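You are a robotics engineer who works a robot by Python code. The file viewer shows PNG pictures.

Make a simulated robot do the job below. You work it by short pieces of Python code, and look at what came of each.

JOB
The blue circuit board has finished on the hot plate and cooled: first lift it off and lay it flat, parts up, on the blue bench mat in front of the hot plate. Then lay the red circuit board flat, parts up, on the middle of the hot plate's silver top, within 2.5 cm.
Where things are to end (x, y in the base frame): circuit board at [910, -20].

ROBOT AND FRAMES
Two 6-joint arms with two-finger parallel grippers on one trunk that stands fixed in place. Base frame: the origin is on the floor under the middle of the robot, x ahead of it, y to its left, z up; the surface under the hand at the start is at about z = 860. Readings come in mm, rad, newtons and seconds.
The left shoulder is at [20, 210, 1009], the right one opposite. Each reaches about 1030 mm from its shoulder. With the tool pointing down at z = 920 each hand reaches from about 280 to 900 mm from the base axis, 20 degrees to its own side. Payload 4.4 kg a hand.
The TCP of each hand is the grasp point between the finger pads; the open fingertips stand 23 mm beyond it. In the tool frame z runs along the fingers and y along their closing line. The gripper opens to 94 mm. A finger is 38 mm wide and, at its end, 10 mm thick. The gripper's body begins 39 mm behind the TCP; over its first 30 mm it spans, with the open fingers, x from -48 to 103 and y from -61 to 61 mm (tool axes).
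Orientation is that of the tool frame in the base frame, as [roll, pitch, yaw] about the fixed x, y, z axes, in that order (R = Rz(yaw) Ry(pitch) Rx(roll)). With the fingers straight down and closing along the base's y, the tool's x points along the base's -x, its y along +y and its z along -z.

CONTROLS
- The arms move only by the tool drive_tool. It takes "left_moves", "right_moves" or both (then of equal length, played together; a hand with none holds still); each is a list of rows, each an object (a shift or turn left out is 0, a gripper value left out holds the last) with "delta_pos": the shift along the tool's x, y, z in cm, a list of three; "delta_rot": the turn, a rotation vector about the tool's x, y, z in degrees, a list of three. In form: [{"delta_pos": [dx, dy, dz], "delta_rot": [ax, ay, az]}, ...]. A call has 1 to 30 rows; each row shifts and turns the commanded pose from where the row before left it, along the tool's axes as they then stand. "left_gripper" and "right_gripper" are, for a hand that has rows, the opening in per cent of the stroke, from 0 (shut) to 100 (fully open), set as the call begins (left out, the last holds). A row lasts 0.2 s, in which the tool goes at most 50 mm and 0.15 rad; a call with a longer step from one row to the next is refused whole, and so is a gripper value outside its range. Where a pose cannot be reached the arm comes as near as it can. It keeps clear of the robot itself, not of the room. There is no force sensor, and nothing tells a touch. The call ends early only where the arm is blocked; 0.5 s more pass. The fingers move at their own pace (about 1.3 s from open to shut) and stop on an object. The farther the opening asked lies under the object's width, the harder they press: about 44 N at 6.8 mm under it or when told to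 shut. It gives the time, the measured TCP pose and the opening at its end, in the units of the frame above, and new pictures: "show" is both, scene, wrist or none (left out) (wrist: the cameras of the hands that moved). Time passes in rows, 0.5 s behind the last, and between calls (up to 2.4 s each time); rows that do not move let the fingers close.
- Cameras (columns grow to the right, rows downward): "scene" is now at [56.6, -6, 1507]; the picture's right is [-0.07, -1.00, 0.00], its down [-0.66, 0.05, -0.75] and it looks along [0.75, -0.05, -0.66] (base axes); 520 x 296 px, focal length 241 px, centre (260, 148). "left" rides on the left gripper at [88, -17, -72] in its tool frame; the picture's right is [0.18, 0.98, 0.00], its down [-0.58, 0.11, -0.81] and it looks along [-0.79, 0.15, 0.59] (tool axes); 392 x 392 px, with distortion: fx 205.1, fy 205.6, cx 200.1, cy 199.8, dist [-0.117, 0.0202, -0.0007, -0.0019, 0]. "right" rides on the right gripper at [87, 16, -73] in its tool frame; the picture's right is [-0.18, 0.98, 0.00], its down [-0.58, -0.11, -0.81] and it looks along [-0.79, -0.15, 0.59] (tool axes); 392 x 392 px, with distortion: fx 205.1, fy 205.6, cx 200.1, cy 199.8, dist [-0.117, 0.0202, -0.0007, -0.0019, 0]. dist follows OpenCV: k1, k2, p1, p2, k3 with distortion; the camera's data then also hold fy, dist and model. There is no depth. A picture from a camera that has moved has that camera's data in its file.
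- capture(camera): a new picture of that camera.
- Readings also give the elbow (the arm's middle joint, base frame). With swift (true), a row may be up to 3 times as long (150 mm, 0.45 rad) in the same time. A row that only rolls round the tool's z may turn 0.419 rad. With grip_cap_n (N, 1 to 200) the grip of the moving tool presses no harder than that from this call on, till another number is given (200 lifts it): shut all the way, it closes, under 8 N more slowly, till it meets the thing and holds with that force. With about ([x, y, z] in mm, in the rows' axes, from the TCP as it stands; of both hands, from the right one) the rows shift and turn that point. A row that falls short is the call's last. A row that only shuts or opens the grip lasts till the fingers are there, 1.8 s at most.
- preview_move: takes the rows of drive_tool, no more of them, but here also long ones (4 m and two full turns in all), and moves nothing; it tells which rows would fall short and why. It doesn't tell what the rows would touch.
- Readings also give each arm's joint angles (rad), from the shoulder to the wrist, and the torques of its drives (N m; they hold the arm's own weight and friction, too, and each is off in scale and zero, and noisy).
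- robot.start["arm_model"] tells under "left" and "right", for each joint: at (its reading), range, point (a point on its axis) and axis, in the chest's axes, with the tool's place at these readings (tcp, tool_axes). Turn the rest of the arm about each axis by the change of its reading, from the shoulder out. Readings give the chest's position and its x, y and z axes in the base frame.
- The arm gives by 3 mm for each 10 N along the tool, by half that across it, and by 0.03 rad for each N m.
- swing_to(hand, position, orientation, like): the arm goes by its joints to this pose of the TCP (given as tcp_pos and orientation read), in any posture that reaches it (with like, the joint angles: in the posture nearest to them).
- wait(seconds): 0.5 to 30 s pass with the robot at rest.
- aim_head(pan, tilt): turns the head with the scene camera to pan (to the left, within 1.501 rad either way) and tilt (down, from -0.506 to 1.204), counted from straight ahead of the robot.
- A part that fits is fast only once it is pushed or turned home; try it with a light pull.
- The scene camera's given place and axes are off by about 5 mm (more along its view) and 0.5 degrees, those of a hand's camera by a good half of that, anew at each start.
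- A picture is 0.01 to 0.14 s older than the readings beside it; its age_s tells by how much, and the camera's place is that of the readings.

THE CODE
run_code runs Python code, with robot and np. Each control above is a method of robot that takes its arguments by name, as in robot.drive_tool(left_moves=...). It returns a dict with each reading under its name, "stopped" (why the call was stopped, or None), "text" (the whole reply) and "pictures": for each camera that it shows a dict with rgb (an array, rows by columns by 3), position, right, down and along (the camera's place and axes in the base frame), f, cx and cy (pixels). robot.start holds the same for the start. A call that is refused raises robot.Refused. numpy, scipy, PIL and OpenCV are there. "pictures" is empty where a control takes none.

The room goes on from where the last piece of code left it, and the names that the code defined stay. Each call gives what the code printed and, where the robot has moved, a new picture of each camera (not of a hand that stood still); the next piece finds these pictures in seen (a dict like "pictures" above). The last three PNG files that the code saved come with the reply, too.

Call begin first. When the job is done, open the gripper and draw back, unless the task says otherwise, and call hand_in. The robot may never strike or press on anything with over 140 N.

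Request:
begin()

```text
The code runs in /workdir/runs/start0.
t: 0.0
left_tcp_pos: [632.2, 169.7, 1235.8]
left_orientation: [-3.141, -0.001, 3.017]
left_finger_gap: 94.1
left_joint angles: [-0.386, 0.496, 0.0, 1.314, -0.325, 1.473, 0.318]
left_joint torques: [-9.37, -22.33, 1.37, -11.93, -1.15, 0.01, 0.13]
left_elbow: [257.6, 251.4, 1409.1]
right_tcp_pos: [616.0, -377.8, 1243.2]
right_orientation: [-3.141, 0.0, 3.019]
right_finger_gap: 94.1
right_joint angles: [-0.082, 0.398, 0.0, 1.271, -0.349, 1.508, 0.234]
right_joint torques: [-12.75, -16.48, 0.02, -10.71, -1.73, -0.03, 0.04]
right_elbow: [238.5, -335.4, 1405.9]
chest position: [0.2, 0.1, 1007.7]
chest axes: [[1.0, 0.0, 0.0], [0.0, 1.0, 0.0], [0.0, 0.0, 1.0]]
head pan, tilt: [-0.07, 0.719]
at 0 s; pictures: scene, right, left
```

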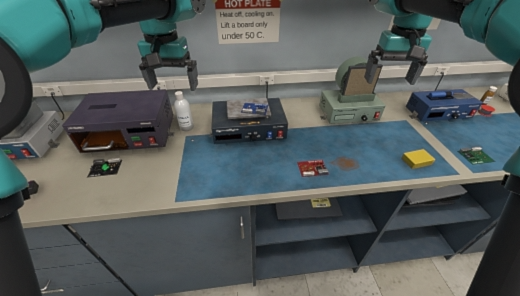

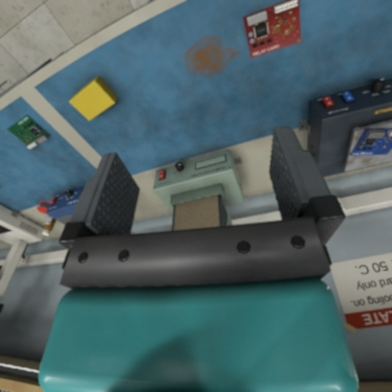

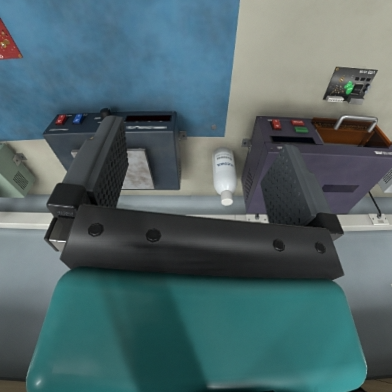

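```python
from PIL import Image
import cv2
s=robot.start
print(s.keys())
print(s['arm_model'])
for k,p in s['pictures'].items():
    print(k,{a:b for a,b in p.items() if a!='rgb'})
im=Image.fromarray(s['pictures']['scene']['rgb'])
im.crop((160,0,460,220)).resize((1500,1100),Image.LANCZOS).save('a.png')
```

```text
dict_keys(['stopped', 'text', 't', 'left_tcp_pos', 'left_orientation', 'left_finger_gap', 'left_joint angles', 'left_joint torques', 'left_elbow', 'right_tcp_pos', 'right_orientation', 'right_finger_gap', 'right_joint angles', 'right_joint torques', 'right_elbow', 'chest position', 'chest axes', 'head pan, tilt', 'pictures', 'arm_model'])
{'left': {'at': [-0.38589, 0.49637, 0.0, 1.31388, -0.32481, 1.47306, 0.31748], 'range': [[-2.25147, 2.25147], [-1.46608, 2.05949], [0.0, 0.0], [0.03491, 2.56563], [-2.86234, 2.86234], [-2.00713, 2.00713], [-3.00197, 3.00197]], 'point': [[20.0, 148.4, -167.7], [20.0, 209.6, 0.0], [81.9, 228.3, 124.5], [259.7, 252.4, 401.3], [375.4, 212.3, 428.4], [632.2, 169.2, 403.9], [632.3, 169.2, 333.9]], 'axis': [[0.0, 0.3429, 0.9394], [0.3764, 0.8703, -0.3177], [0.0, 0.0, 0.0], [0.3764, 0.8703, -0.3177], [-0.9, 0.4248, 0.0973], [0.4268, 0.9043, -0.0001], [-0.0002, 0.0003, 1.0]], 'slides': [False, False, False, False, False, False, False], 'tcp': [632.3, 169.1, 226.9], 'tool_axes': [[-0.9924, 0.1233, -0.0003], [0.1233, 0.9924, -0.0002], [0.0002, -0.0003, -1.0]]}, 'right': {'at': [-0.08238, 0.39706, 0.0, 1.27025, -0.34941, 1.50814, 0.23387], 'range': [[-2.25147, 2.25147], [-1.46608, 2.05949], [0.0, 0.0], [0.03491, 2.56563], [-2.86234, 2.86234], [-2.00713, 2.00713], [-3.00197, 3.00197]], 'point': [[20.0, -148.4, -167.7], [20.0, -209.6, 0.0], [74.1, -249.8, 123.0], [237.9, -335.1, 396.3], [359.5, -335.8, 427.4], [617.1, -378.3, 411.6], [617.1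, -378.3, 341.6]], 'axis': [[0.0, 0.3429, -0.9394], [-0.0823, 0.9362, 0.3417], [0.0, 0.0, 0.0], [-0.0823, 0.9362, 0.3417], [0.992, 0.11, -0.0625], [-0.1102, 0.9939, 0.0001], [0.0001, 0.0001, -1.0]], 'slides': [False, False, False, False, False, False, False], 'tcp': [617.1, -378.3, 234.6], 'tool_axes': [[-0.9924, 0.1231, -0.0001], [0.1231, 0.9924, 0.0001], [0.0001, 0.0001, -1.0]]}}
scene {'position': array([  56.6,   -6. , 1507. ]), 'right': array([-0.0693, -0.9976,  0.    ]), 'down': array([-0.6566,  0.0456, -0.7529]), 'along': array([ 0.7511, -0.0522, -0.6582]), 'f': 240.6, 'cx': 260.0, 'cy': 148.0, 'age_s': 0.049}
right {'position': array([ 532.4, -351.5, 1316.1]), 'right': array([3.035e-01, 9.529e-01, 1.000e-04]), 'down': array([ 0.5632, -0.1794,  0.8066]), 'along': array([ 0.7686, -0.2447, -0.5912]), 'f': 205.1, 'cx': 200.1, 'cy': 199.8, 'fy': 205.6, 'dist': array([-0.117 ,  0.0202, -0.0007, -0.0019,  0.    ]), 'model': 'radial', 'age_s': 0.025}
left {'position': array([ 543.4,  164.3, 1308.4]), 'right': array([-6.020e-02,  9.982e-01,  9.000e-04]), 'down': array([0.5911, 0.0349, 0.8058]), 'along': array([ 0.8043,  0.0491, -0.5921]), 'f': 205.1, 'cx': 200.1, 'cy': 199.8, 'fy': 205.6, 'dist': array([-0.117 ,  0.0202, -0.0007, -0.0019,  0.    ]), 'model': 'radial', 'age_s': 0.035}
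at 0 s; pictures: a.png
```

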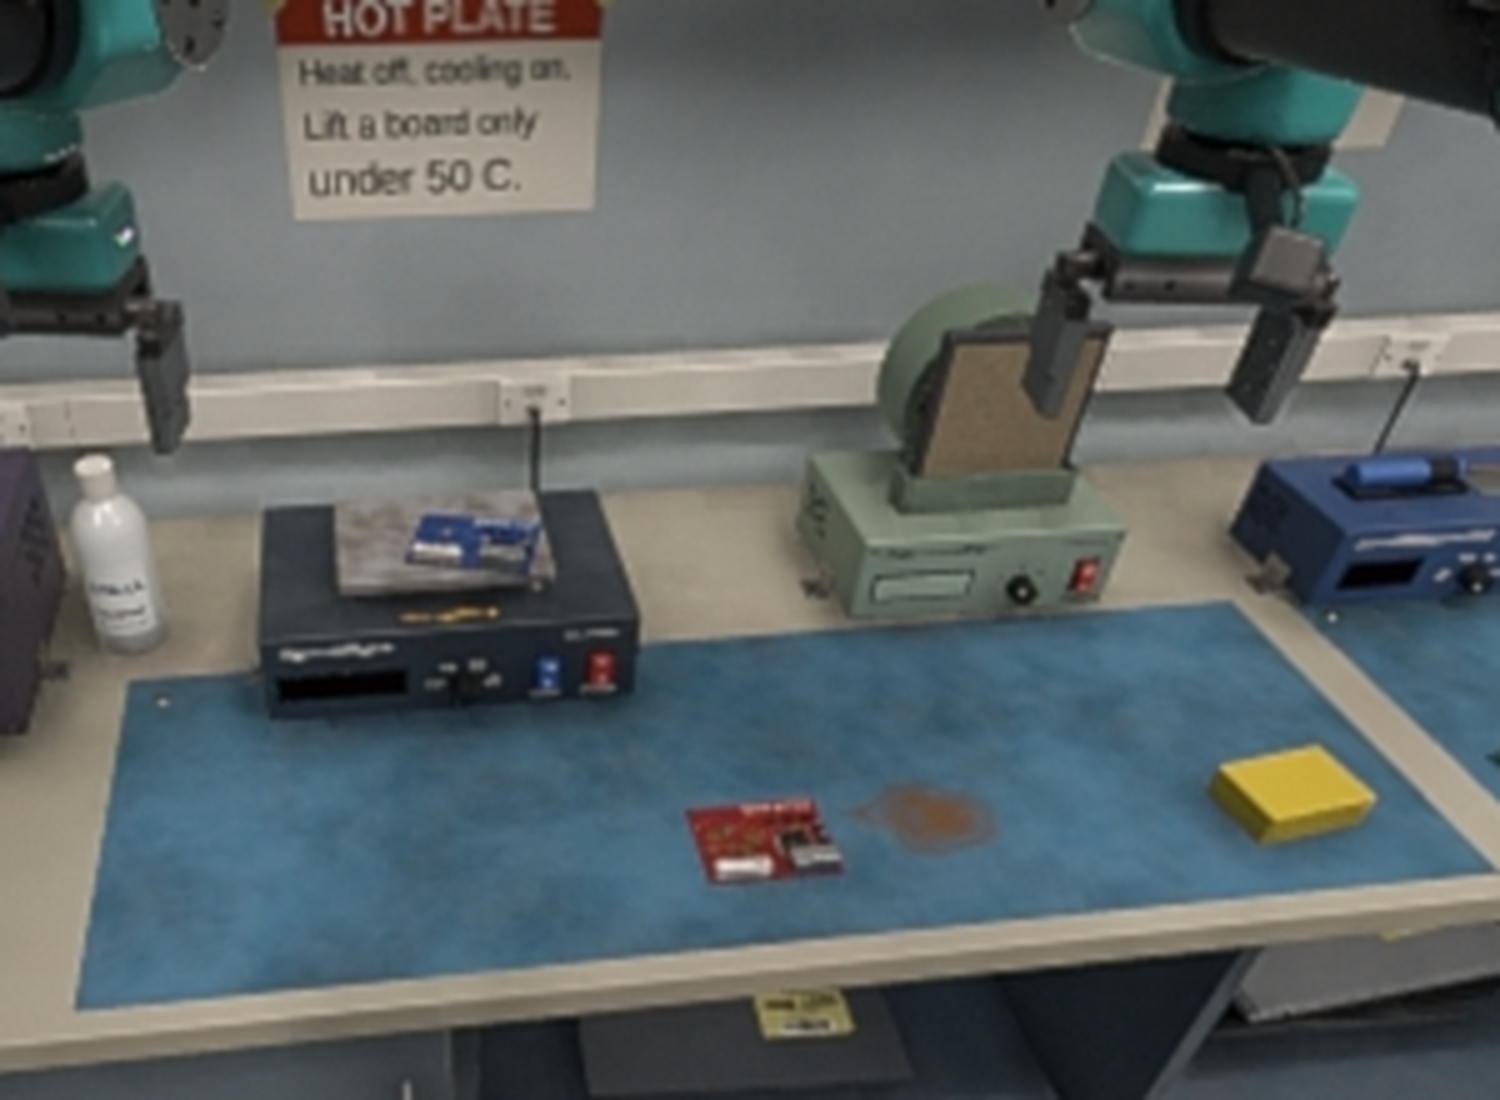

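```python
from scipy.spatial.transform import Rotation as Rot
def ray(p,u,v):
    if 'dist' in p:
        K=np.array([[p['f'],0,p['cx']],[0,p['fy'],p['cy']],[0,0,1]])
        x,y=cv2.undistortPointsIter(np.array([[[u,v]]],float),K,np.array(p['dist']),None,None,(3,100,1e-9))[0,0]
    else:
        x,y=(u-p['cx'])/p['f'],(v-p['cy'])/p['f']
    d=p['along']+x*p['right']+y*p['down']
    return d/np.linalg.norm(d)
def onz(p,u,v,z):
    d=ray(p,u,v); return p['position']+d*(z-p['position'][2])/d[2]
def proj(p,X):
    X=np.atleast_2d(np.array(X,float))-p['position']
    c=np.stack([X@p['right'],X@p['down'],X@p['along']],1)
    if 'dist' in p:
        K=np.array([[p['f'],0,p['cx']],[0,p['fy'],p['cy']],[0,0,1]])
        return cv2.projectPoints(c,np.zeros(3),np.zeros(3),K,np.array(p['dist']))[0][:,0]
    return np.stack([p['cx']+p['f']*c[:,0]/c[:,2],p['cy']+p['f']*c[:,1]/c[:,2]],1)
def tri(obs):
    A=np.zeros((3,3));b=np.zeros(3)
    for p,u,v in obs:
        d=ray(p,u,v);M=np.eye(3)-np.outer(d,d);A+=M;b+=M@p['position']
    X=np.linalg.solve(A,b)
    return X,[np.round(proj(p,X)[0]-[u,v],1) for p,u,v in obs]
def crop(p,box,sc,name):
    im=Image.fromarray(p['rgb']).crop(box)
    im.resize((im.width*sc,im.height*sc),Image.BICUBIC).save(name)
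np.set_printoptions(precision=3,suppress=True)
P0=s['pictures']
sc=P0['scene']
def cs(x,y): return 160+x/5-0.5, y/5-0.5
for n,(x,y) in dict(r1=(686,810),r2=(813,799),r3=(844,872),r4=(710,884),mat1=(130,682),mat2=(76,1008),mat3=(1230,602),mat4=(1495,872),hp1=(272,716),hp2=(634,694),sp=(1290,800),stain=(935,820)).items():
    print(n,onz(sc,*cs(x,y),860))
for z in (930,950,970):
  for n,(x,y) in dict(t1=(335,503),t2=(533,492),t3=(553,580),t4=(338,592),b1=(422,515),b2=(542,521),b3=(530,572),b4=(405,562)).items():
    print(z,n,onz(sc,*cs(x,y),z))
crop(P0['right'],(220,0,392,200),6,'a.png')
```

```text
r1 [ 706.595 -192.412  860.   ]
r2 [ 711.823 -292.897  860.   ]
r3 [ 634.894 -295.244  860.   ]
r4 [ 630.092 -195.664  860.   ]
mat1 [896.806 259.341 860.   ]
mat2 [551.649 238.514 860.   ]
mat3 [ 948.22  -755.728  860.   ]
mat4 [ 602.072 -767.727  860.   ]
hp1 [841.979 133.098 860.   ]
hp2 [ 850.087 -174.061  860.   ]
sp [ 685.113 -661.273  860.   ]
stain [ 682.71  -379.456  860.   ]
930 t1 [1068.54    82.113  930.   ]
930 t2 [1076.217 -106.099  930.   ]
930 t3 [ 924.314 -109.93   930.   ]
930 t4 [918.73   74.317 930.   ]
930 b1 [1040.873    0.636  930.   ]
930 b2 [1022.446 -109.67   930.   ]
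930 b3 [938.146 -91.236 930.   ]
930 b4 [961.661  17.082 930.   ]
950 t1 [1033.464   79.058  950.   ]
950 t2 [1040.875 -102.629  950.   ]
950 t3 [ 894.237 -106.327  950.   ]
950 t4 [888.846  71.533 950.   ]
950 b1 [1006.756    0.406  950.   ]
950 b2 [ 988.968 -106.076  950.   ]
950 b3 [907.59  -88.281 950.   ]
950 b4 [930.29   16.282 950.   ]
970 t1 [998.388  76.004 970.   ]
970 t2 [1005.533  -99.159  970.   ]
970 t3 [ 864.16  -102.725  970.   ]
970 t4 [858.963  68.749 970.   ]
970 b1 [972.639   0.176 970.   ]
970 b2 [ 955.49  -102.483  970.   ]
970 b3 [877.034 -85.327 970.   ]
970 b4 [898.919  15.482 970.   ]
at 0 s; pictures: a.png
```

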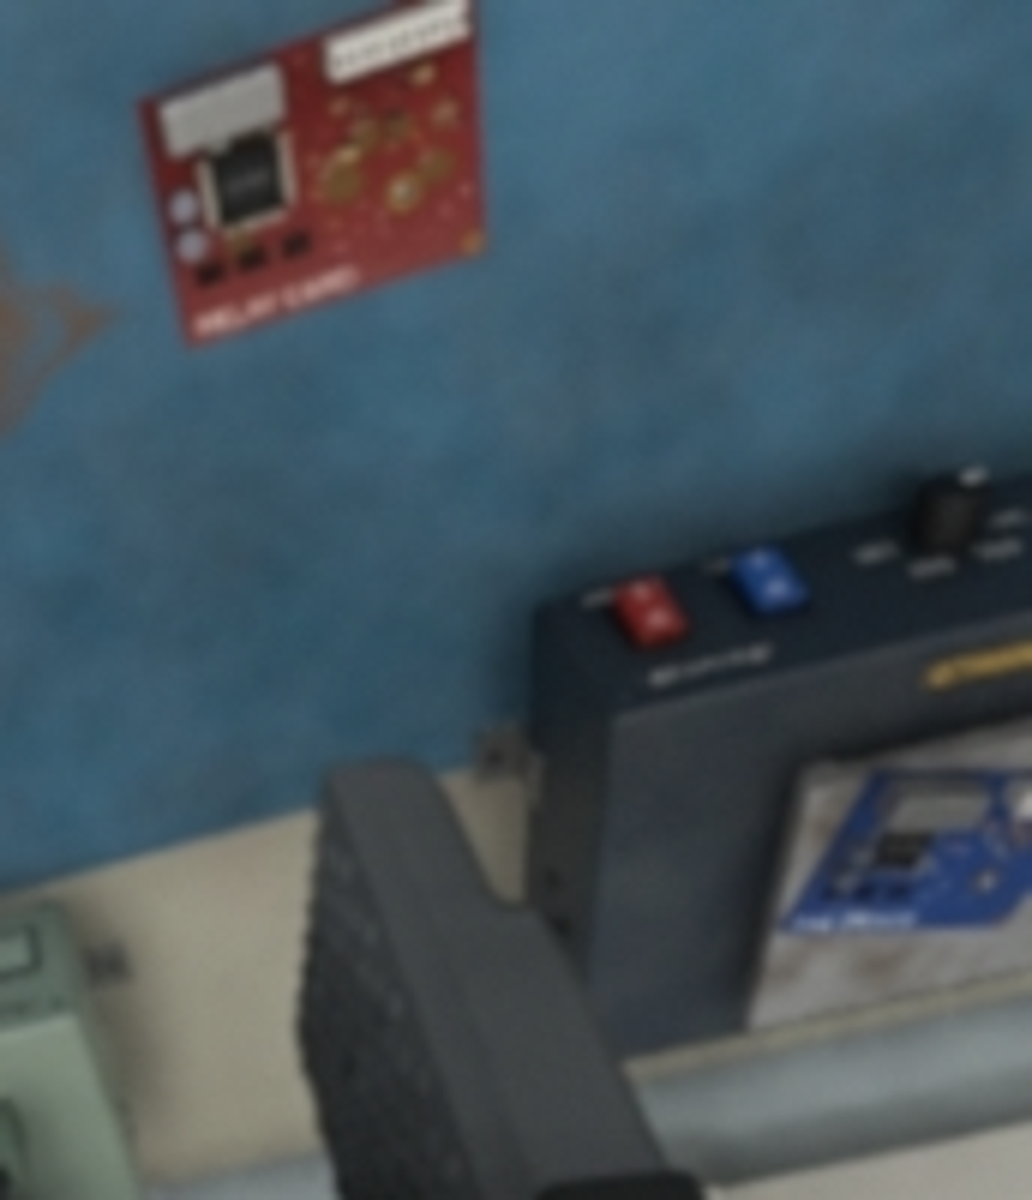

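```python
from scipy.optimize import least_squares
AM=s['arm_model'];CH=np.array(s['chest position'])
def fk(h,q,full=False):
    m=AM[h];R=np.eye(3);t=np.zeros(3);pts=[]
    for i in range(7):
        a=np.array(m['axis'][i]);p=np.array(m['point'][i])
        pts.append(R@p+t+CH)
        if np.linalg.norm(a)<.5: continue
        Ri=Rot.from_rotvec(a/np.linalg.norm(a)*(q[i]-m['at'][i])).as_matrix()
        t=R@(p-Ri@p)+t;R=R@Ri
    P=R@np.array(m['tcp'])+t+CH;Rt=R@np.array(m['tool_axes']).T
    return (P,Rt,pts) if full else (P,Rt)
IDX=[0,1,3,4,5,6]
def ik(h,P,R,q0=None):
    m=AM[h];q0=np.array(m['at'] if q0 is None else q0,float)
    lo=np.array([m['range'][i][0] for i in IDX]);hi=np.array([m['range'][i][1] for i in IDX])
    def f(x):
        q=np.zeros(7);q[IDX]=x;p,r=fk(h,q)
        return np.r_[p-P,300*Rot.from_matrix(r@R.T).as_rotvec()]
    r=least_squares(f,np.clip(q0[IDX],lo+1e-3,hi-1e-3),bounds=(lo,hi))
    q=np.zeros(7);q[IDX]=r.x
    return q,np.linalg.norm(r.fun)
RD=np.diag([-1.,1,-1])
def ori(yaw=0,lean=0,leandir=0):
    # yaw about base z from default; then lean the fingers toward azimuth leandir
    R=Rot.from_euler('z',yaw,degrees=True).as_matrix()@RD
    a=np.radians(leandir);ax=np.array([np.sin(a),-np.cos(a),0])
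    return Rot.from_rotvec(ax*np.radians(lean)).as_matrix()@R
for h in ('left','right'):
  for lean in (0,10,20,30,45,60,90):
    out=[]
    for x in (840,860,880,900,920):
        q,e=ik(h,np.array([x,-40,1005.]),ori(0,lean,0))
        out.append((x,round(e,1),round(q[3],2)))
    print(h,lean,out)
```

```text
left 0 [(840, np.float64(23.0), np.float64(0.26)), (860, np.float64(39.2), np.float64(0.26)), (880, np.float64(55.4), np.float64(0.26)), (900, np.float64(71.6), np.float64(0.26)), (920, np.float64(87.9), np.float64(0.26))]
left 10 [(840, np.float64(0.0), np.float64(0.45)), (860, np.float64(13.2), np.float64(0.27)), (880, np.float64(29.4), np.float64(0.27)), (900, np.float64(45.5), np.float64(0.27)), (920, np.float64(61.7), np.float64(0.28))]
left 20 [(840, np.float64(0.0), np.float64(0.87)), (860, np.float64(0.0), np.float64(0.67)), (880, np.float64(3.4), np.float64(0.29)), (900, np.float64(19.5), np.float64(0.29)), (920, np.float64(35.8), np.float64(0.29))]
left 30 [(840, np.float64(0.0), np.float64(1.12)), (860, np.float64(0.0), np.float64(0.99)), (880, np.float64(0.0), np.float64(0.82)), (900, np.float64(0.0), np.float64(0.57)), (920, np.float64(10.4), np.float64(0.3))]
left 45 [(840, np.float64(0.0), np.float64(1.4)), (860, np.float64(0.0), np.float64(1.3)), (880, np.float64(0.0), np.float64(1.19)), (900, np.float64(0.0), np.float64(1.06)), (920, np.float64(0.0), np.float64(0.9))]
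left 60 [(840, np.float64(0.0), np.float64(1.5)), (860, np.float64(0.0), np.float64(1.42)), (880, np.float64(0.0), np.float64(1.34)), (900, np.float64(0.0), np.float64(1.25)), (920, np.float64(0.0), np.float64(1.15))]
left 90 [(840, np.float64(0.0), np.float64(1.51)), (860, np.float64(0.0), np.float64(1.43)), (880, np.float64(0.0), np.float64(1.34)), (900, np.float64(0.0), np.float64(1.25)), (920, np.float64(0.0), np.float64(1.16))]
right 0 [(840, np.float64(6.2), np.float64(0.26)), (860, np.float64(22.8), np.float64(0.26)), (880, np.float64(39.3), np.float64(0.26)), (900, np.float64(55.9), np.float64(0.26)), (920, np.float64(72.5), np.float64(0.26))]
right 10 [(840, np.float64(0.0), np.float64(0.75)), (860, np.float64(0.0), np.float64(0.47)), (880, np.float64(12.9), np.float64(0.27)), (900, np.float64(29.4), np.float64(0.27)), (920, np.float64(46.0), np.float64(0.27))]
right 20 [(840, np.float64(0.0), np.float64(1.03)), (860, np.float64(0.0), np.float64(0.88)), (880, np.float64(0.0), np.float64(0.68)), (900, np.float64(3.0), np.float64(0.28)), (920, np.float64(19.5), np.float64(0.28))]
right 30 [(840, np.float64(0.0), np.float64(1.25)), (860, np.float64(0.0), np.float64(1.13)), (880, np.float64(0.0), np.float64(0.99)), (900, np.float64(0.0), np.float64(0.82)), (920, np.float64(0.0), np.float64(0.57))]
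right 45 [(840, np.float64(0.0), np.float64(1.51)), (860, np.float64(0.0), np.float64(1.42)), (880, np.float64(0.0), np.float64(1.32)), (900, np.float64(0.0), np.float64(1.21)), (920, np.float64(0.0), np.float64(1.07))]
right 60 [(840, np.float64(0.0), np.float64(1.58)), (860, np.float64(0.0), np.float64(1.51)), (880, np.float64(0.0), np.float64(1.43)), (900, np.float64(0.0), np.float64(1.35)), (920, np.float64(0.0), np.float64(1.26))]
right 90 [(840, np.float64(0.0), np.float64(1.46)), (860, np.float64(0.0), np.float64(1.38)), (880, np.float64(0.0), np.float64(1.3)), (900, np.float64(0.0), np.float64(1.21)), (920, np.float64(0.0), np.float64(1.11))]
at 0 s; pictures: none, as the robot has not moved
```

```python
LAST=dict(s)
def upd(r):
    global LAST
    LAST=r
    if r.get('stopped'): print('STOPPED',r['stopped'])
    return r
def pose(h):
    return np.array(LAST[h+'_tcp_pos'],float),Rot.from_euler('xyz',LAST[h+'_orientation']).as_matrix()
def rows_between(P0,R0,P1,R1,step=30,rstep=0.12,n=None):
    rv=Rot.from_matrix(R0.T@R1).as_rotvec()
    if n is None: n=int(max(1,np.ceil(np.linalg.norm(P1-P0)/step),np.ceil(np.linalg.norm(rv)/rstep)))
    rows=[];R=R0.copy()
    for i in range(n):
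        rows.append({'delta_pos':[float(v) for v in R.T@((P1-P0)/n)/10],'delta_rot':[float(v) for v in np.degrees(rv/n)]})
        R=R@Rot.from_rotvec(rv/n).as_matrix()
    return rows
def st(h):
    P,R=pose(h)
    print(h,'t',LAST['t'],'P',P,'z',R[:,2],'y',R[:,1],'gap',LAST[h+'_finger_gap'],'q',LAST[h+'_joint angles'],'tq',LAST[h+'_joint torques'])
def go(h,P1,R1=None,step=30,rstep=0.12,grip=None,show=None,verbose=True,**kw):
    P0,R0=pose(h);P1=np.array(P1,float)
    if R1 is None:R1=R0
    rows=rows_between(P0,R0,P1,R1,step,rstep)
    while rows:
        a={h+'_moves':rows[:30]};rows=rows[30:]
        if grip is not None:a[h+'_gripper']=grip
        if show and not rows:a['show']=show
        r=upd(robot.drive_tool(**a,**kw))
        if r.get('stopped'):break
    if verbose:st(h)
    return r
def allik(h,P,R,n=25):
    rng=np.random.default_rng(0);m=AM[h];sol=[]
    for i in range(n):
        q0=np.array([rng.uniform(*r) if r[1]>r[0] else 0 for r in m['range']])
        q0[0]=rng.uniform(-.8,.8);q0[1]=rng.uniform(0,1.2);q0[3]=1.2
        q,e=ik(h,np.array(P,float),R,q0)
        if e<.5 and not any(np.abs(q-o).max()<.02 for o in sol):sol.append(q)
    return sol
for h,P in (('left',(850,-10,1130)),('right',(850,-40,1130)),('right',(900,-20,1015))):
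  for lean in (60,35):
    for ld in (-20,0,20):
        print(h,P,lean,ld,allik(h,P,ori(180+ld,lean,ld),12))
```

```text
left (850, -10, 1130) 60 -20 [array([-0.278,  0.815,  0.   ,  1.431, -2.042,  0.136, -1.415]), array([-0.233,  0.845,  0.   ,  1.145,  2.724, -0.21 ,  0.065])]
left (850, -10, 1130) 60 0 [array([-0.366,  0.849,  0.   ,  1.424, -1.828,  0.508, -1.39 ]), array([-0.352,  0.886,  0.   ,  1.012,  1.986, -0.526,  0.979])]
left (850, -10, 1130) 60 20 [array([-0.44 ,  0.932,  0.   ,  1.304, -1.633,  0.856, -1.359]), array([-0.421,  0.975,  0.   ,  0.864,  1.843, -0.881,  1.259])]
left (850, -10, 1130) 35 -20 [array([-0.429,  0.951,  0.   ,  0.946, -0.448,  0.803, -2.923]), array([-0.26 ,  0.973,  0.   ,  0.765,  2.839, -0.892, -0.062])]
left (850, -10, 1130) 35 0 [array([-0.456,  0.968,  0.   ,  0.982, -0.725,  0.865, -2.405]), array([-0.312,  1.004,  0.   ,  0.686,  2.583, -0.991,  0.402])]
left (850, -10, 1130) 35 20 [array([-0.48 ,  1.039,  0.   ,  0.882, -0.86 ,  1.061, -2.04 ]), array([-0.358,  1.091,  0.   ,  0.505,  2.408, -1.203,  0.752])]
right (850, -40, 1130) 60 -20 [array([-0.377,  0.87 ,  0.   ,  1.386, -1.694,  0.808, -1.327]), array([-0.365,  0.909,  0.   ,  0.955,  1.818, -0.823,  1.273])]
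right (850, -40, 1130) 60 0 [array([-0.297,  0.796,  0.   ,  1.48 , -1.908,  0.458, -1.35 ]), array([-0.289,  0.83 ,  0.   ,  1.079,  1.99 , -0.467,  0.952])]
right (850, -40, 1130) 60 20 [array([-0.198,  0.772,  0.   ,  1.452, -2.244,  0.071, -1.261])]
right (850, -40, 1130) 35 -20 [array([-0.426,  0.962,  0.   ,  0.999, -0.879,  0.996, -2.042]), array([-0.302,  1.005,  0.   ,  0.644,  2.408, -1.126,  0.745])]
right (850, -40, 1130) 35 0 [array([-0.401,  0.905,  0.   ,  1.066, -0.724,  0.816, -2.438]), array([-0.253,  0.937,  0.   ,  0.785,  2.598, -0.934,  0.361])]
right (850, -40, 1130) 35 20 [array([-0.373,  0.895,  0.   ,  1.01 , -0.422,  0.774, -2.985])]
right (900, -20, 1015) 60 -20 [array([-0.319,  1.093,  0.   ,  1.226, -1.801,  0.777, -1.228]), array([-0.323,  1.137,  0.   ,  0.781,  1.762, -0.771,  1.334])]
right (900, -20, 1015) 60 0 [array([-0.255,  1.053,  0.   ,  0.925,  1.866, -0.414,  1.075]), array([-0.234,  1.018,  0.   ,  1.325, -2.117,  0.445, -1.165])]
right (900, -20, 1015) 60 20 []
right (900, -20, 1015) 35 -20 [array([-0.376,  1.192,  0.   ,  0.815, -0.903,  0.933, -2.034]), array([-0.259,  1.255,  0.   ,  0.407,  2.416, -1.088,  0.721])]
right (900, -20, 1015) 35 0 [array([-0.351,  1.122,  0.   ,  0.918, -0.759,  0.734, -2.419]), array([-0.213,  1.163,  0.   ,  0.609,  2.597, -0.87 ,  0.352])]
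right (900, -20, 1015) 35 20 [array([-0.327,  1.114,  0.   ,  0.858, -0.427,  0.695, -3.002])]
at 0 s; pictures: none, as the robot has not moved
```

```python
r=go('left',(690,40,1100),ori(0,15,180))
r=go('right',(600,-270,1020),ori(0,25,180))
V={}
V['L1']=robot.capture(camera='left')['pictures']['left']
V['R1']=robot.capture(camera='right')['pictures']['right']
crop(V['L1'],(0,0,392,260),4,'a.png');crop(V['R1'],(0,0,392,260),4,'b.png')
```

```text
left t 1.9 P [ 689.8   39.3 1100.5] z [-0.259  0.    -0.966] y [-0.004  1.     0.002] gap 94.1 q [-0.428, 0.885, 0.0, 1.04, -0.195, 1.604, 0.508] tq [-12.68, -31.28, 0.12, -11.6, -1.01, 0.26, 0.12]
right t 4.2 P [ 600.5 -270.7 1021. ] z [-0.42  -0.003 -0.908] y [-0.002  1.    -0.002] gap 94.1 q [-0.108, 0.649, 0.0, 1.538, -0.272, 1.447, 0.286] tq [-15.46, -18.4, 0.39, -9.44, -1.08, 0.42, 0.11]
at 4 s; pictures: scene, right, left, a.png, b.png
```

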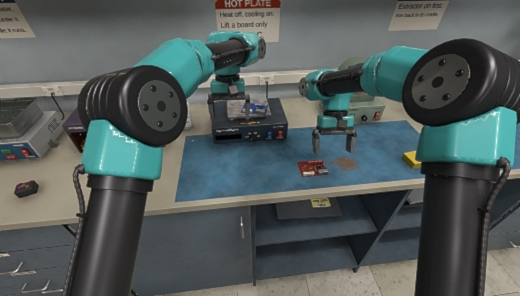

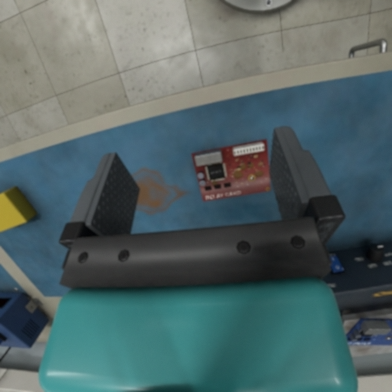

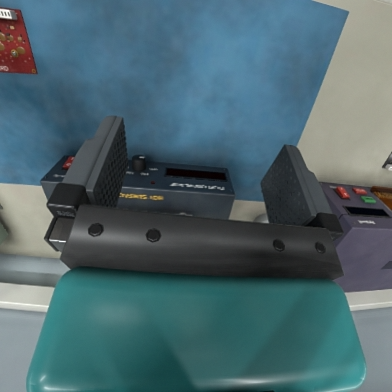

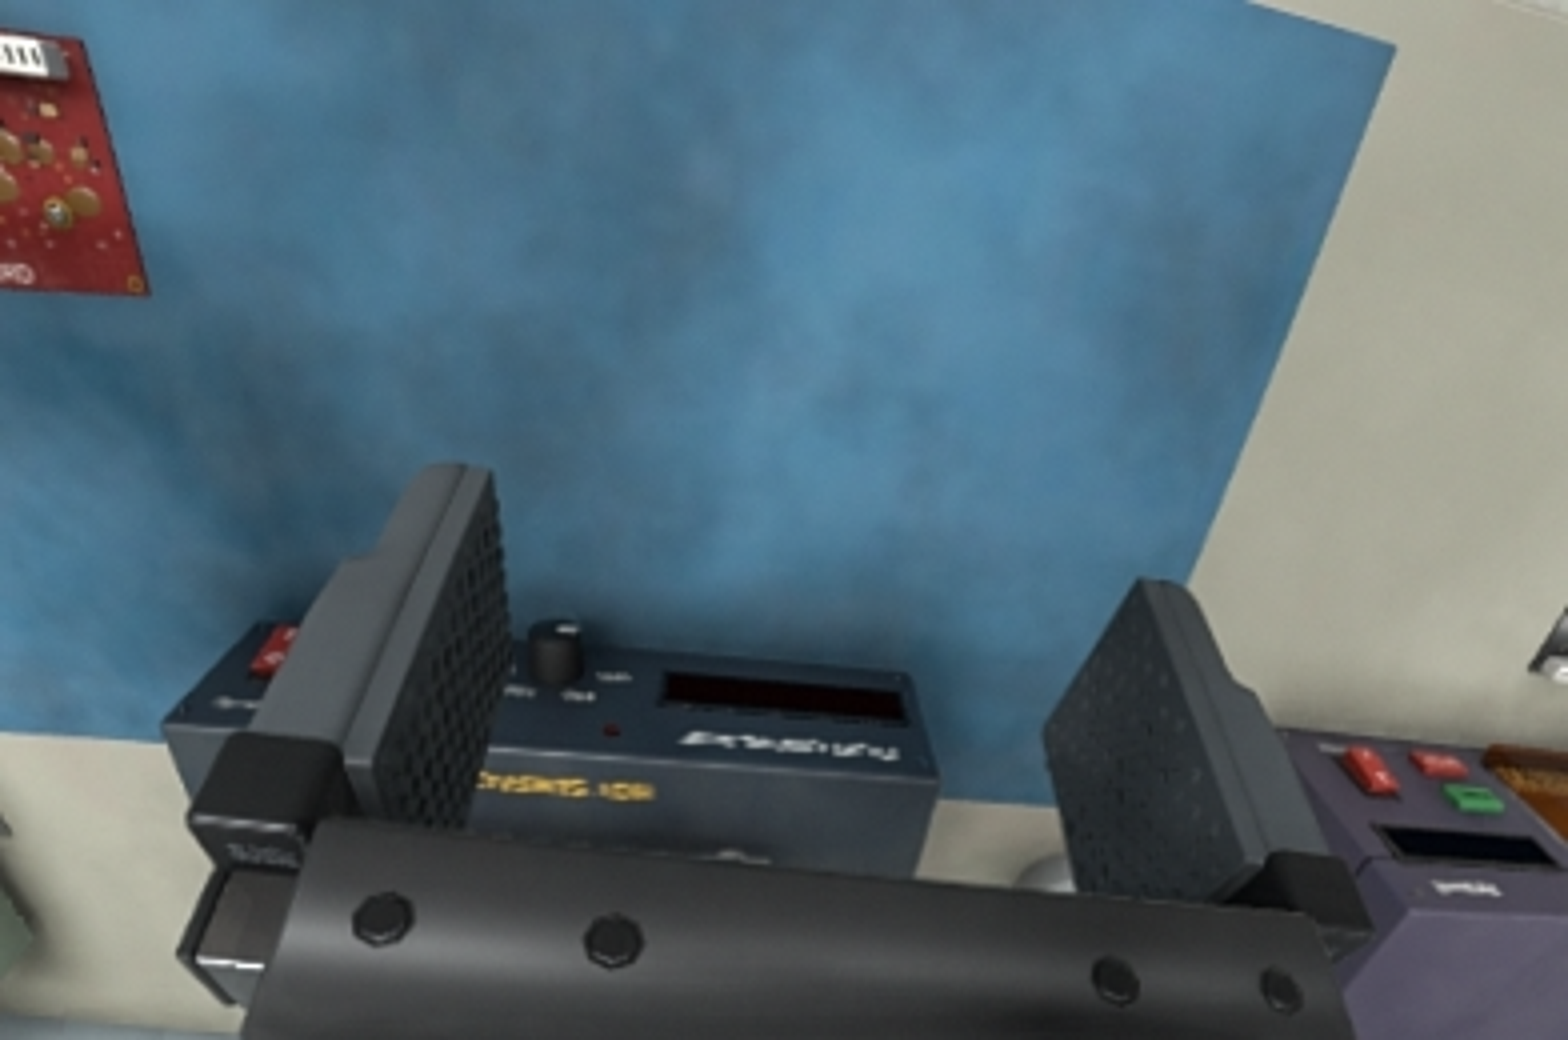

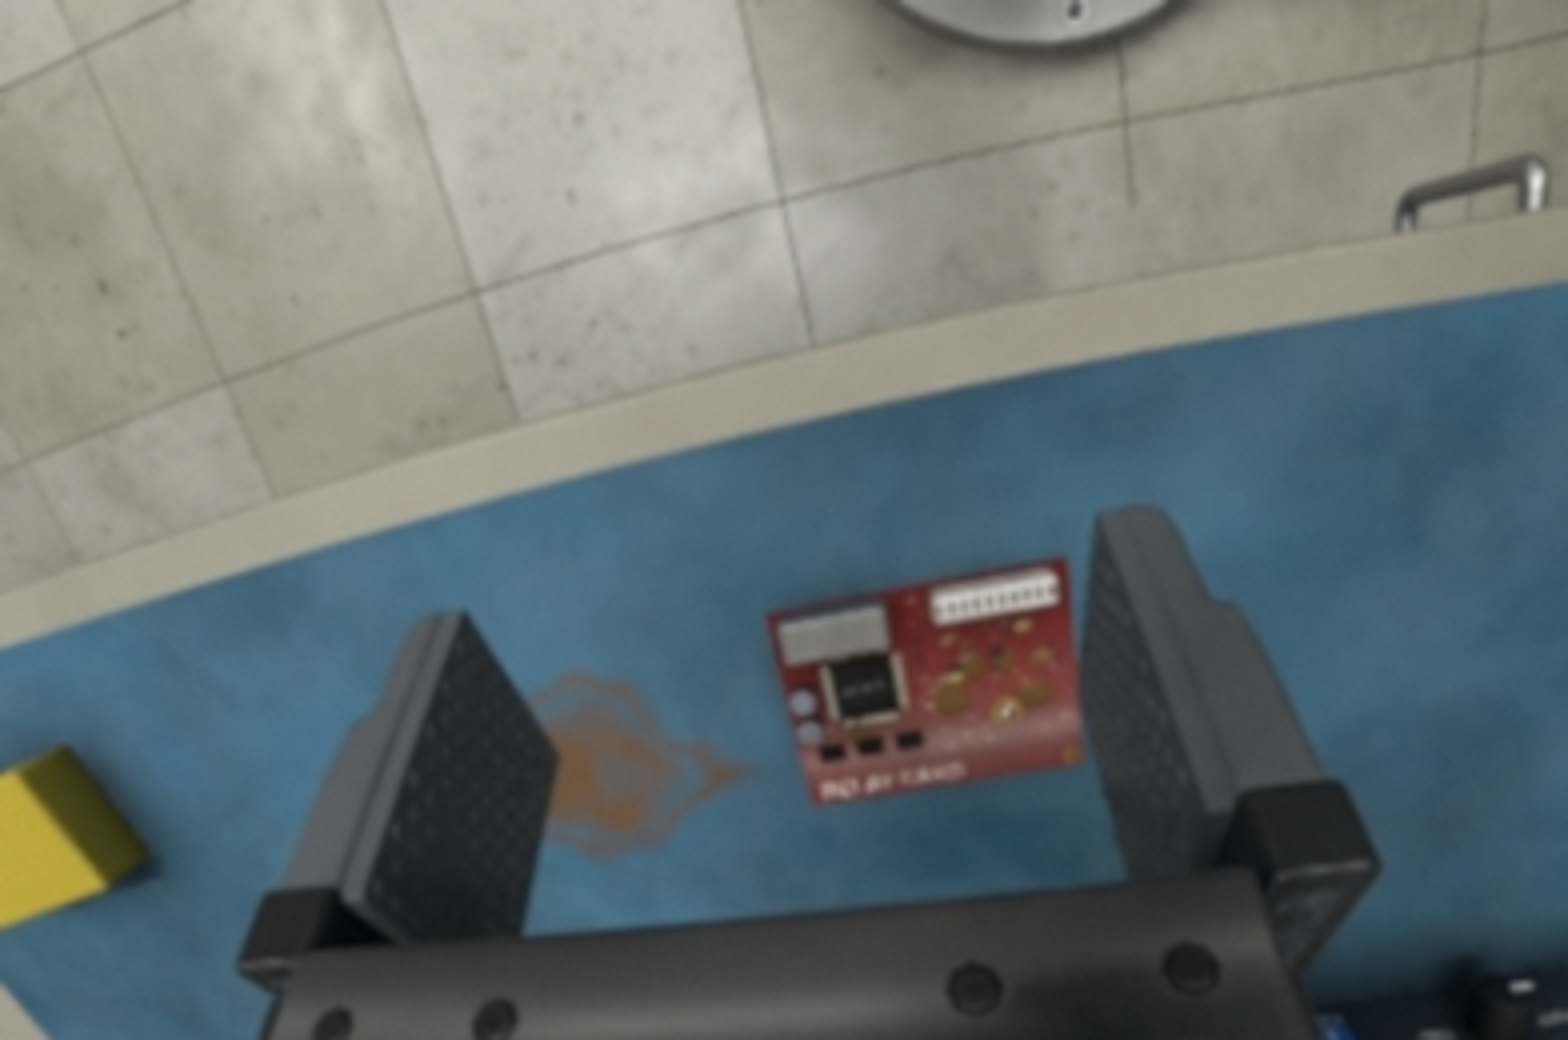

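```python
r=go('left',(790,-10,1130),ori(0,20,0))
V['L2']=robot.capture(camera='left')['pictures']['left']
crop(V['L2'],(60,20,340,230),5,'a.png')
```

```text
left t 5.9 P [ 789.1   -9.7 1130.1] z [ 0.343 -0.    -0.939] y [-0.     1.    -0.001] gap 94.1 q [-0.485, 0.915, 0.0, 1.012, -0.522, 1.105, 0.637] tq [-11.91, -33.0, 0.93, -12.35, -1.42, -0.39, 0.07]
at 6 s; pictures: scene, left, a.png
```

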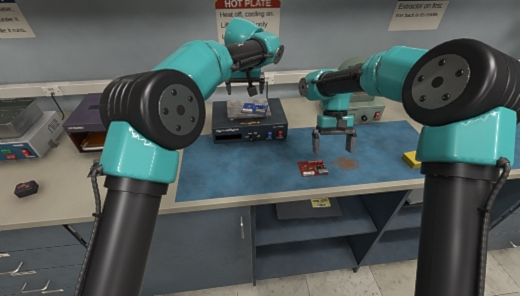

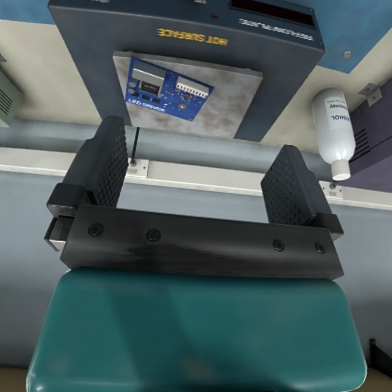

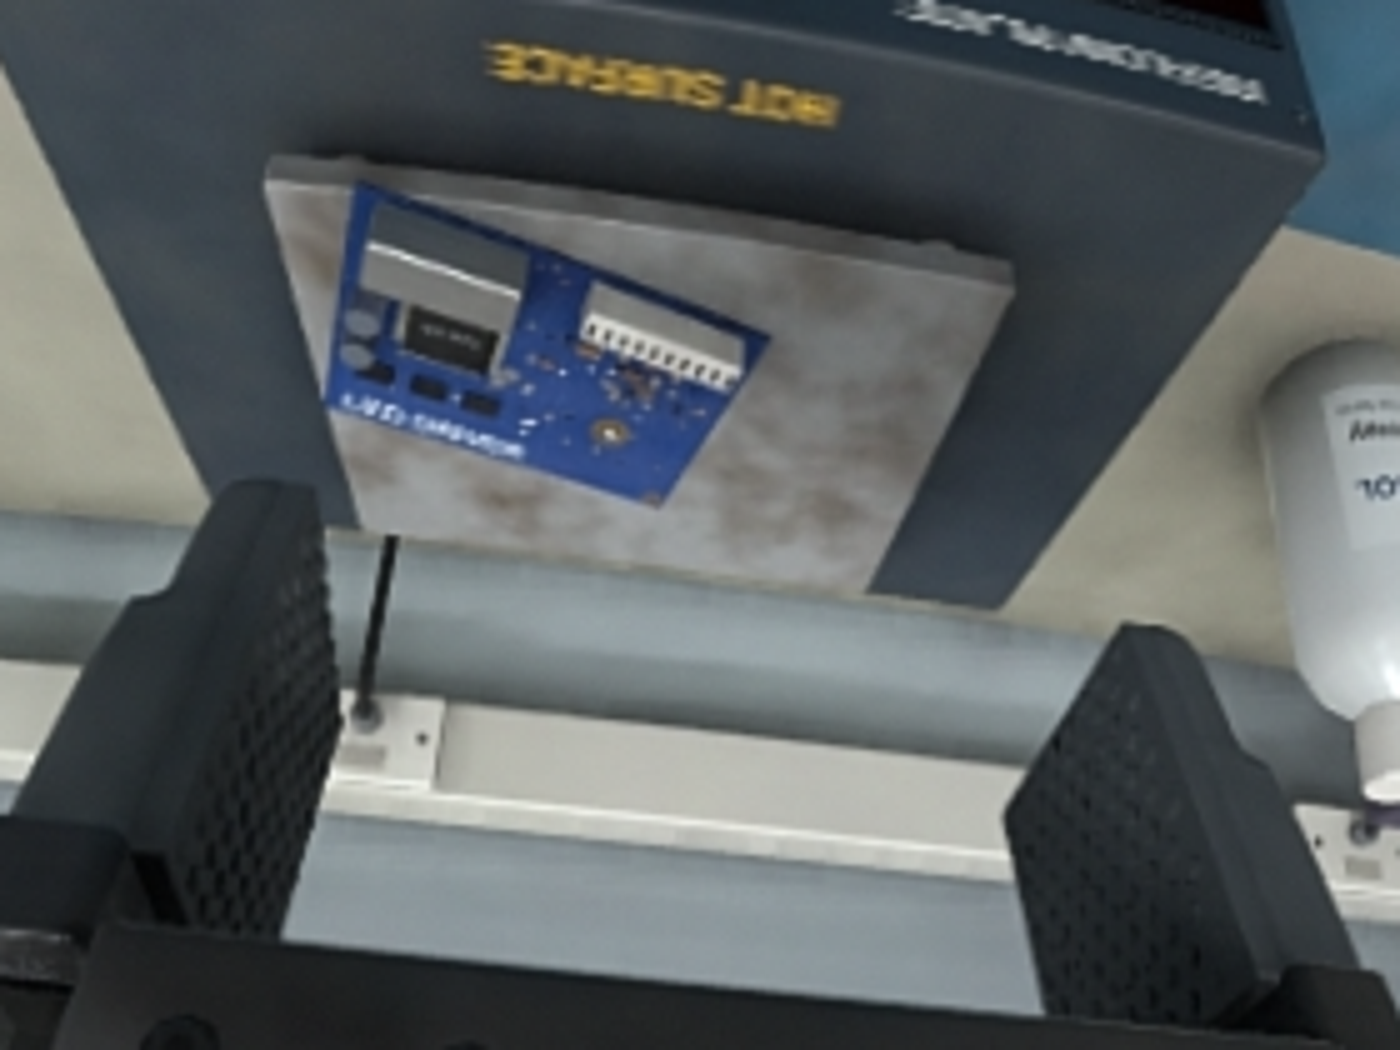

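```python
r=go('left',(790,-30,1050),ori(0,8,0))
V['L3']=robot.capture(camera='left')['pictures']['left']
crop(V['L3'],(60,20,340,230),5,'a.png')
r=go('left',(790,-20,1130),ori(0,25,0))
# roll about the tool z
P,R=pose('left')
Rf=ori(180,35,0)
for sg in (1,-1):
    q=np.array(LAST['left_joint angles'])
    for a in np.linspace(0,180,19):
        q,e=ik('left',P,R@Rot.from_euler('z',sg*a,degrees=True).as_matrix(),q)
    print(sg,q,e)
```

```text
left t 7.0 P [ 790.5  -29.5 1049.7] z [ 0.144 -0.    -0.99 ] y [-0.003  1.    -0.001] gap 94.1 q [-0.463, 1.066, 0.0, 0.869, -0.398, 1.257, 0.572] tq [-13.75, -35.35, -0.16, -12.87, -1.2, -0.08, -0.08]
left t 8.1 P [ 788.9  -19.2 1130.4] z [ 0.419 -0.005 -0.908] y [ 0.008  1.    -0.002] gap 94.1 q [-0.496, 0.887, 0.0, 1.103, -0.595, 0.986, 0.707] tq [-12.56, -31.52, 0.92, -12.35, -1.39, -0.5, 0.21]
1 [-0.498  0.884  0.     1.105 -0.596  0.989 -2.434] 6.917577996895567e-13
-1 [-0.422  1.312  0.     0.035 -0.354  1.574  3.002] 151.71761258949857
at 8 s; pictures: scene, left, a.png
```

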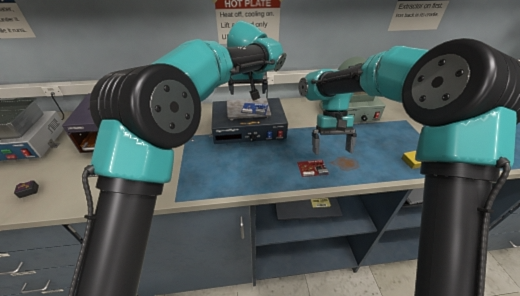

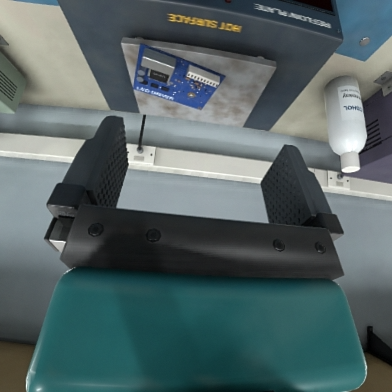

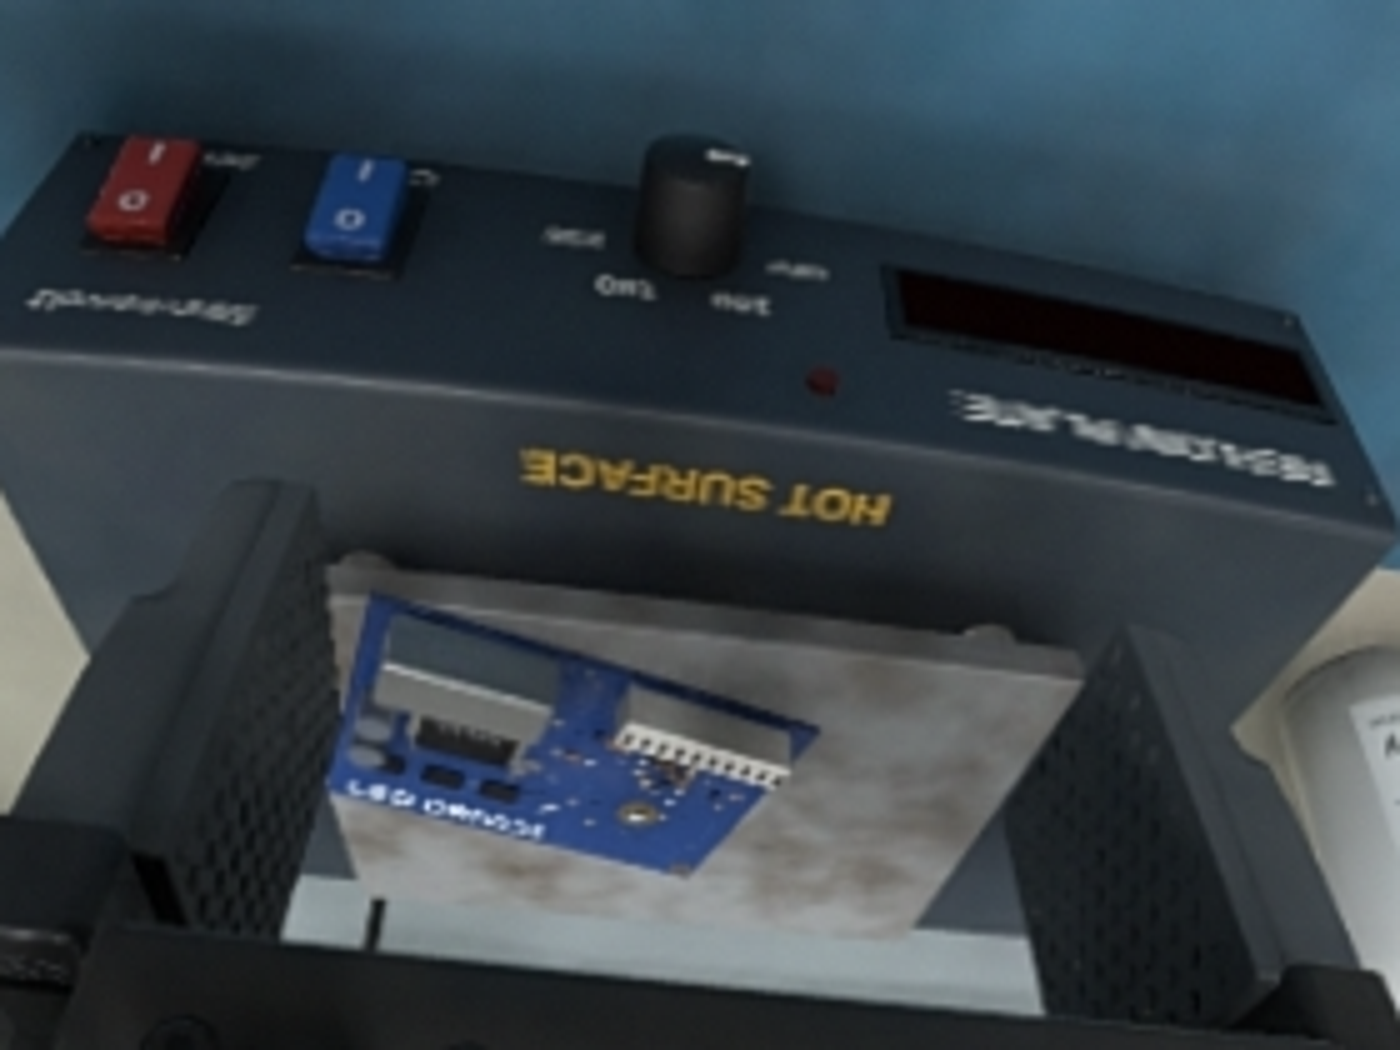

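```python
def roll(h,deg):
    n=int(np.ceil(abs(deg)/15))
    r=upd(robot.drive_tool(**{h+'_moves':[{'delta_rot':[0,0,deg/n]}]*n}));st(h)
roll('left',180)
r=go('left',(850,-30,1080),ori(180,42,0))
V['L4']=robot.capture(camera='left')['pictures']['left']
crop(V['L4'],(60,20,340,230),5,'a.png')
```

```text
left t 11.0 P [ 791.7  -20.8 1130.2] z [ 0.421 -0.001 -0.907] y [-0.008 -1.    -0.003] gap 94.1 q [-0.499, 0.892, 0.0, 1.091, -0.6, 0.997, -2.436] tq [-11.39, -32.8, 0.49, -12.52, -1.37, -0.45, 0.14]
left t 12.1 P [ 850.4  -29.3 1079.3] z [ 0.669 -0.    -0.743] y [ 0.003 -1.     0.003] gap 94.1 q [-0.436, 0.958, 0.0, 1.222, -1.061, 0.628, -2.047] tq [-12.65, -34.11, 0.62, -11.57, -1.18, -0.45, 0.16]
at 12 s; pictures: scene, left, a.png
```

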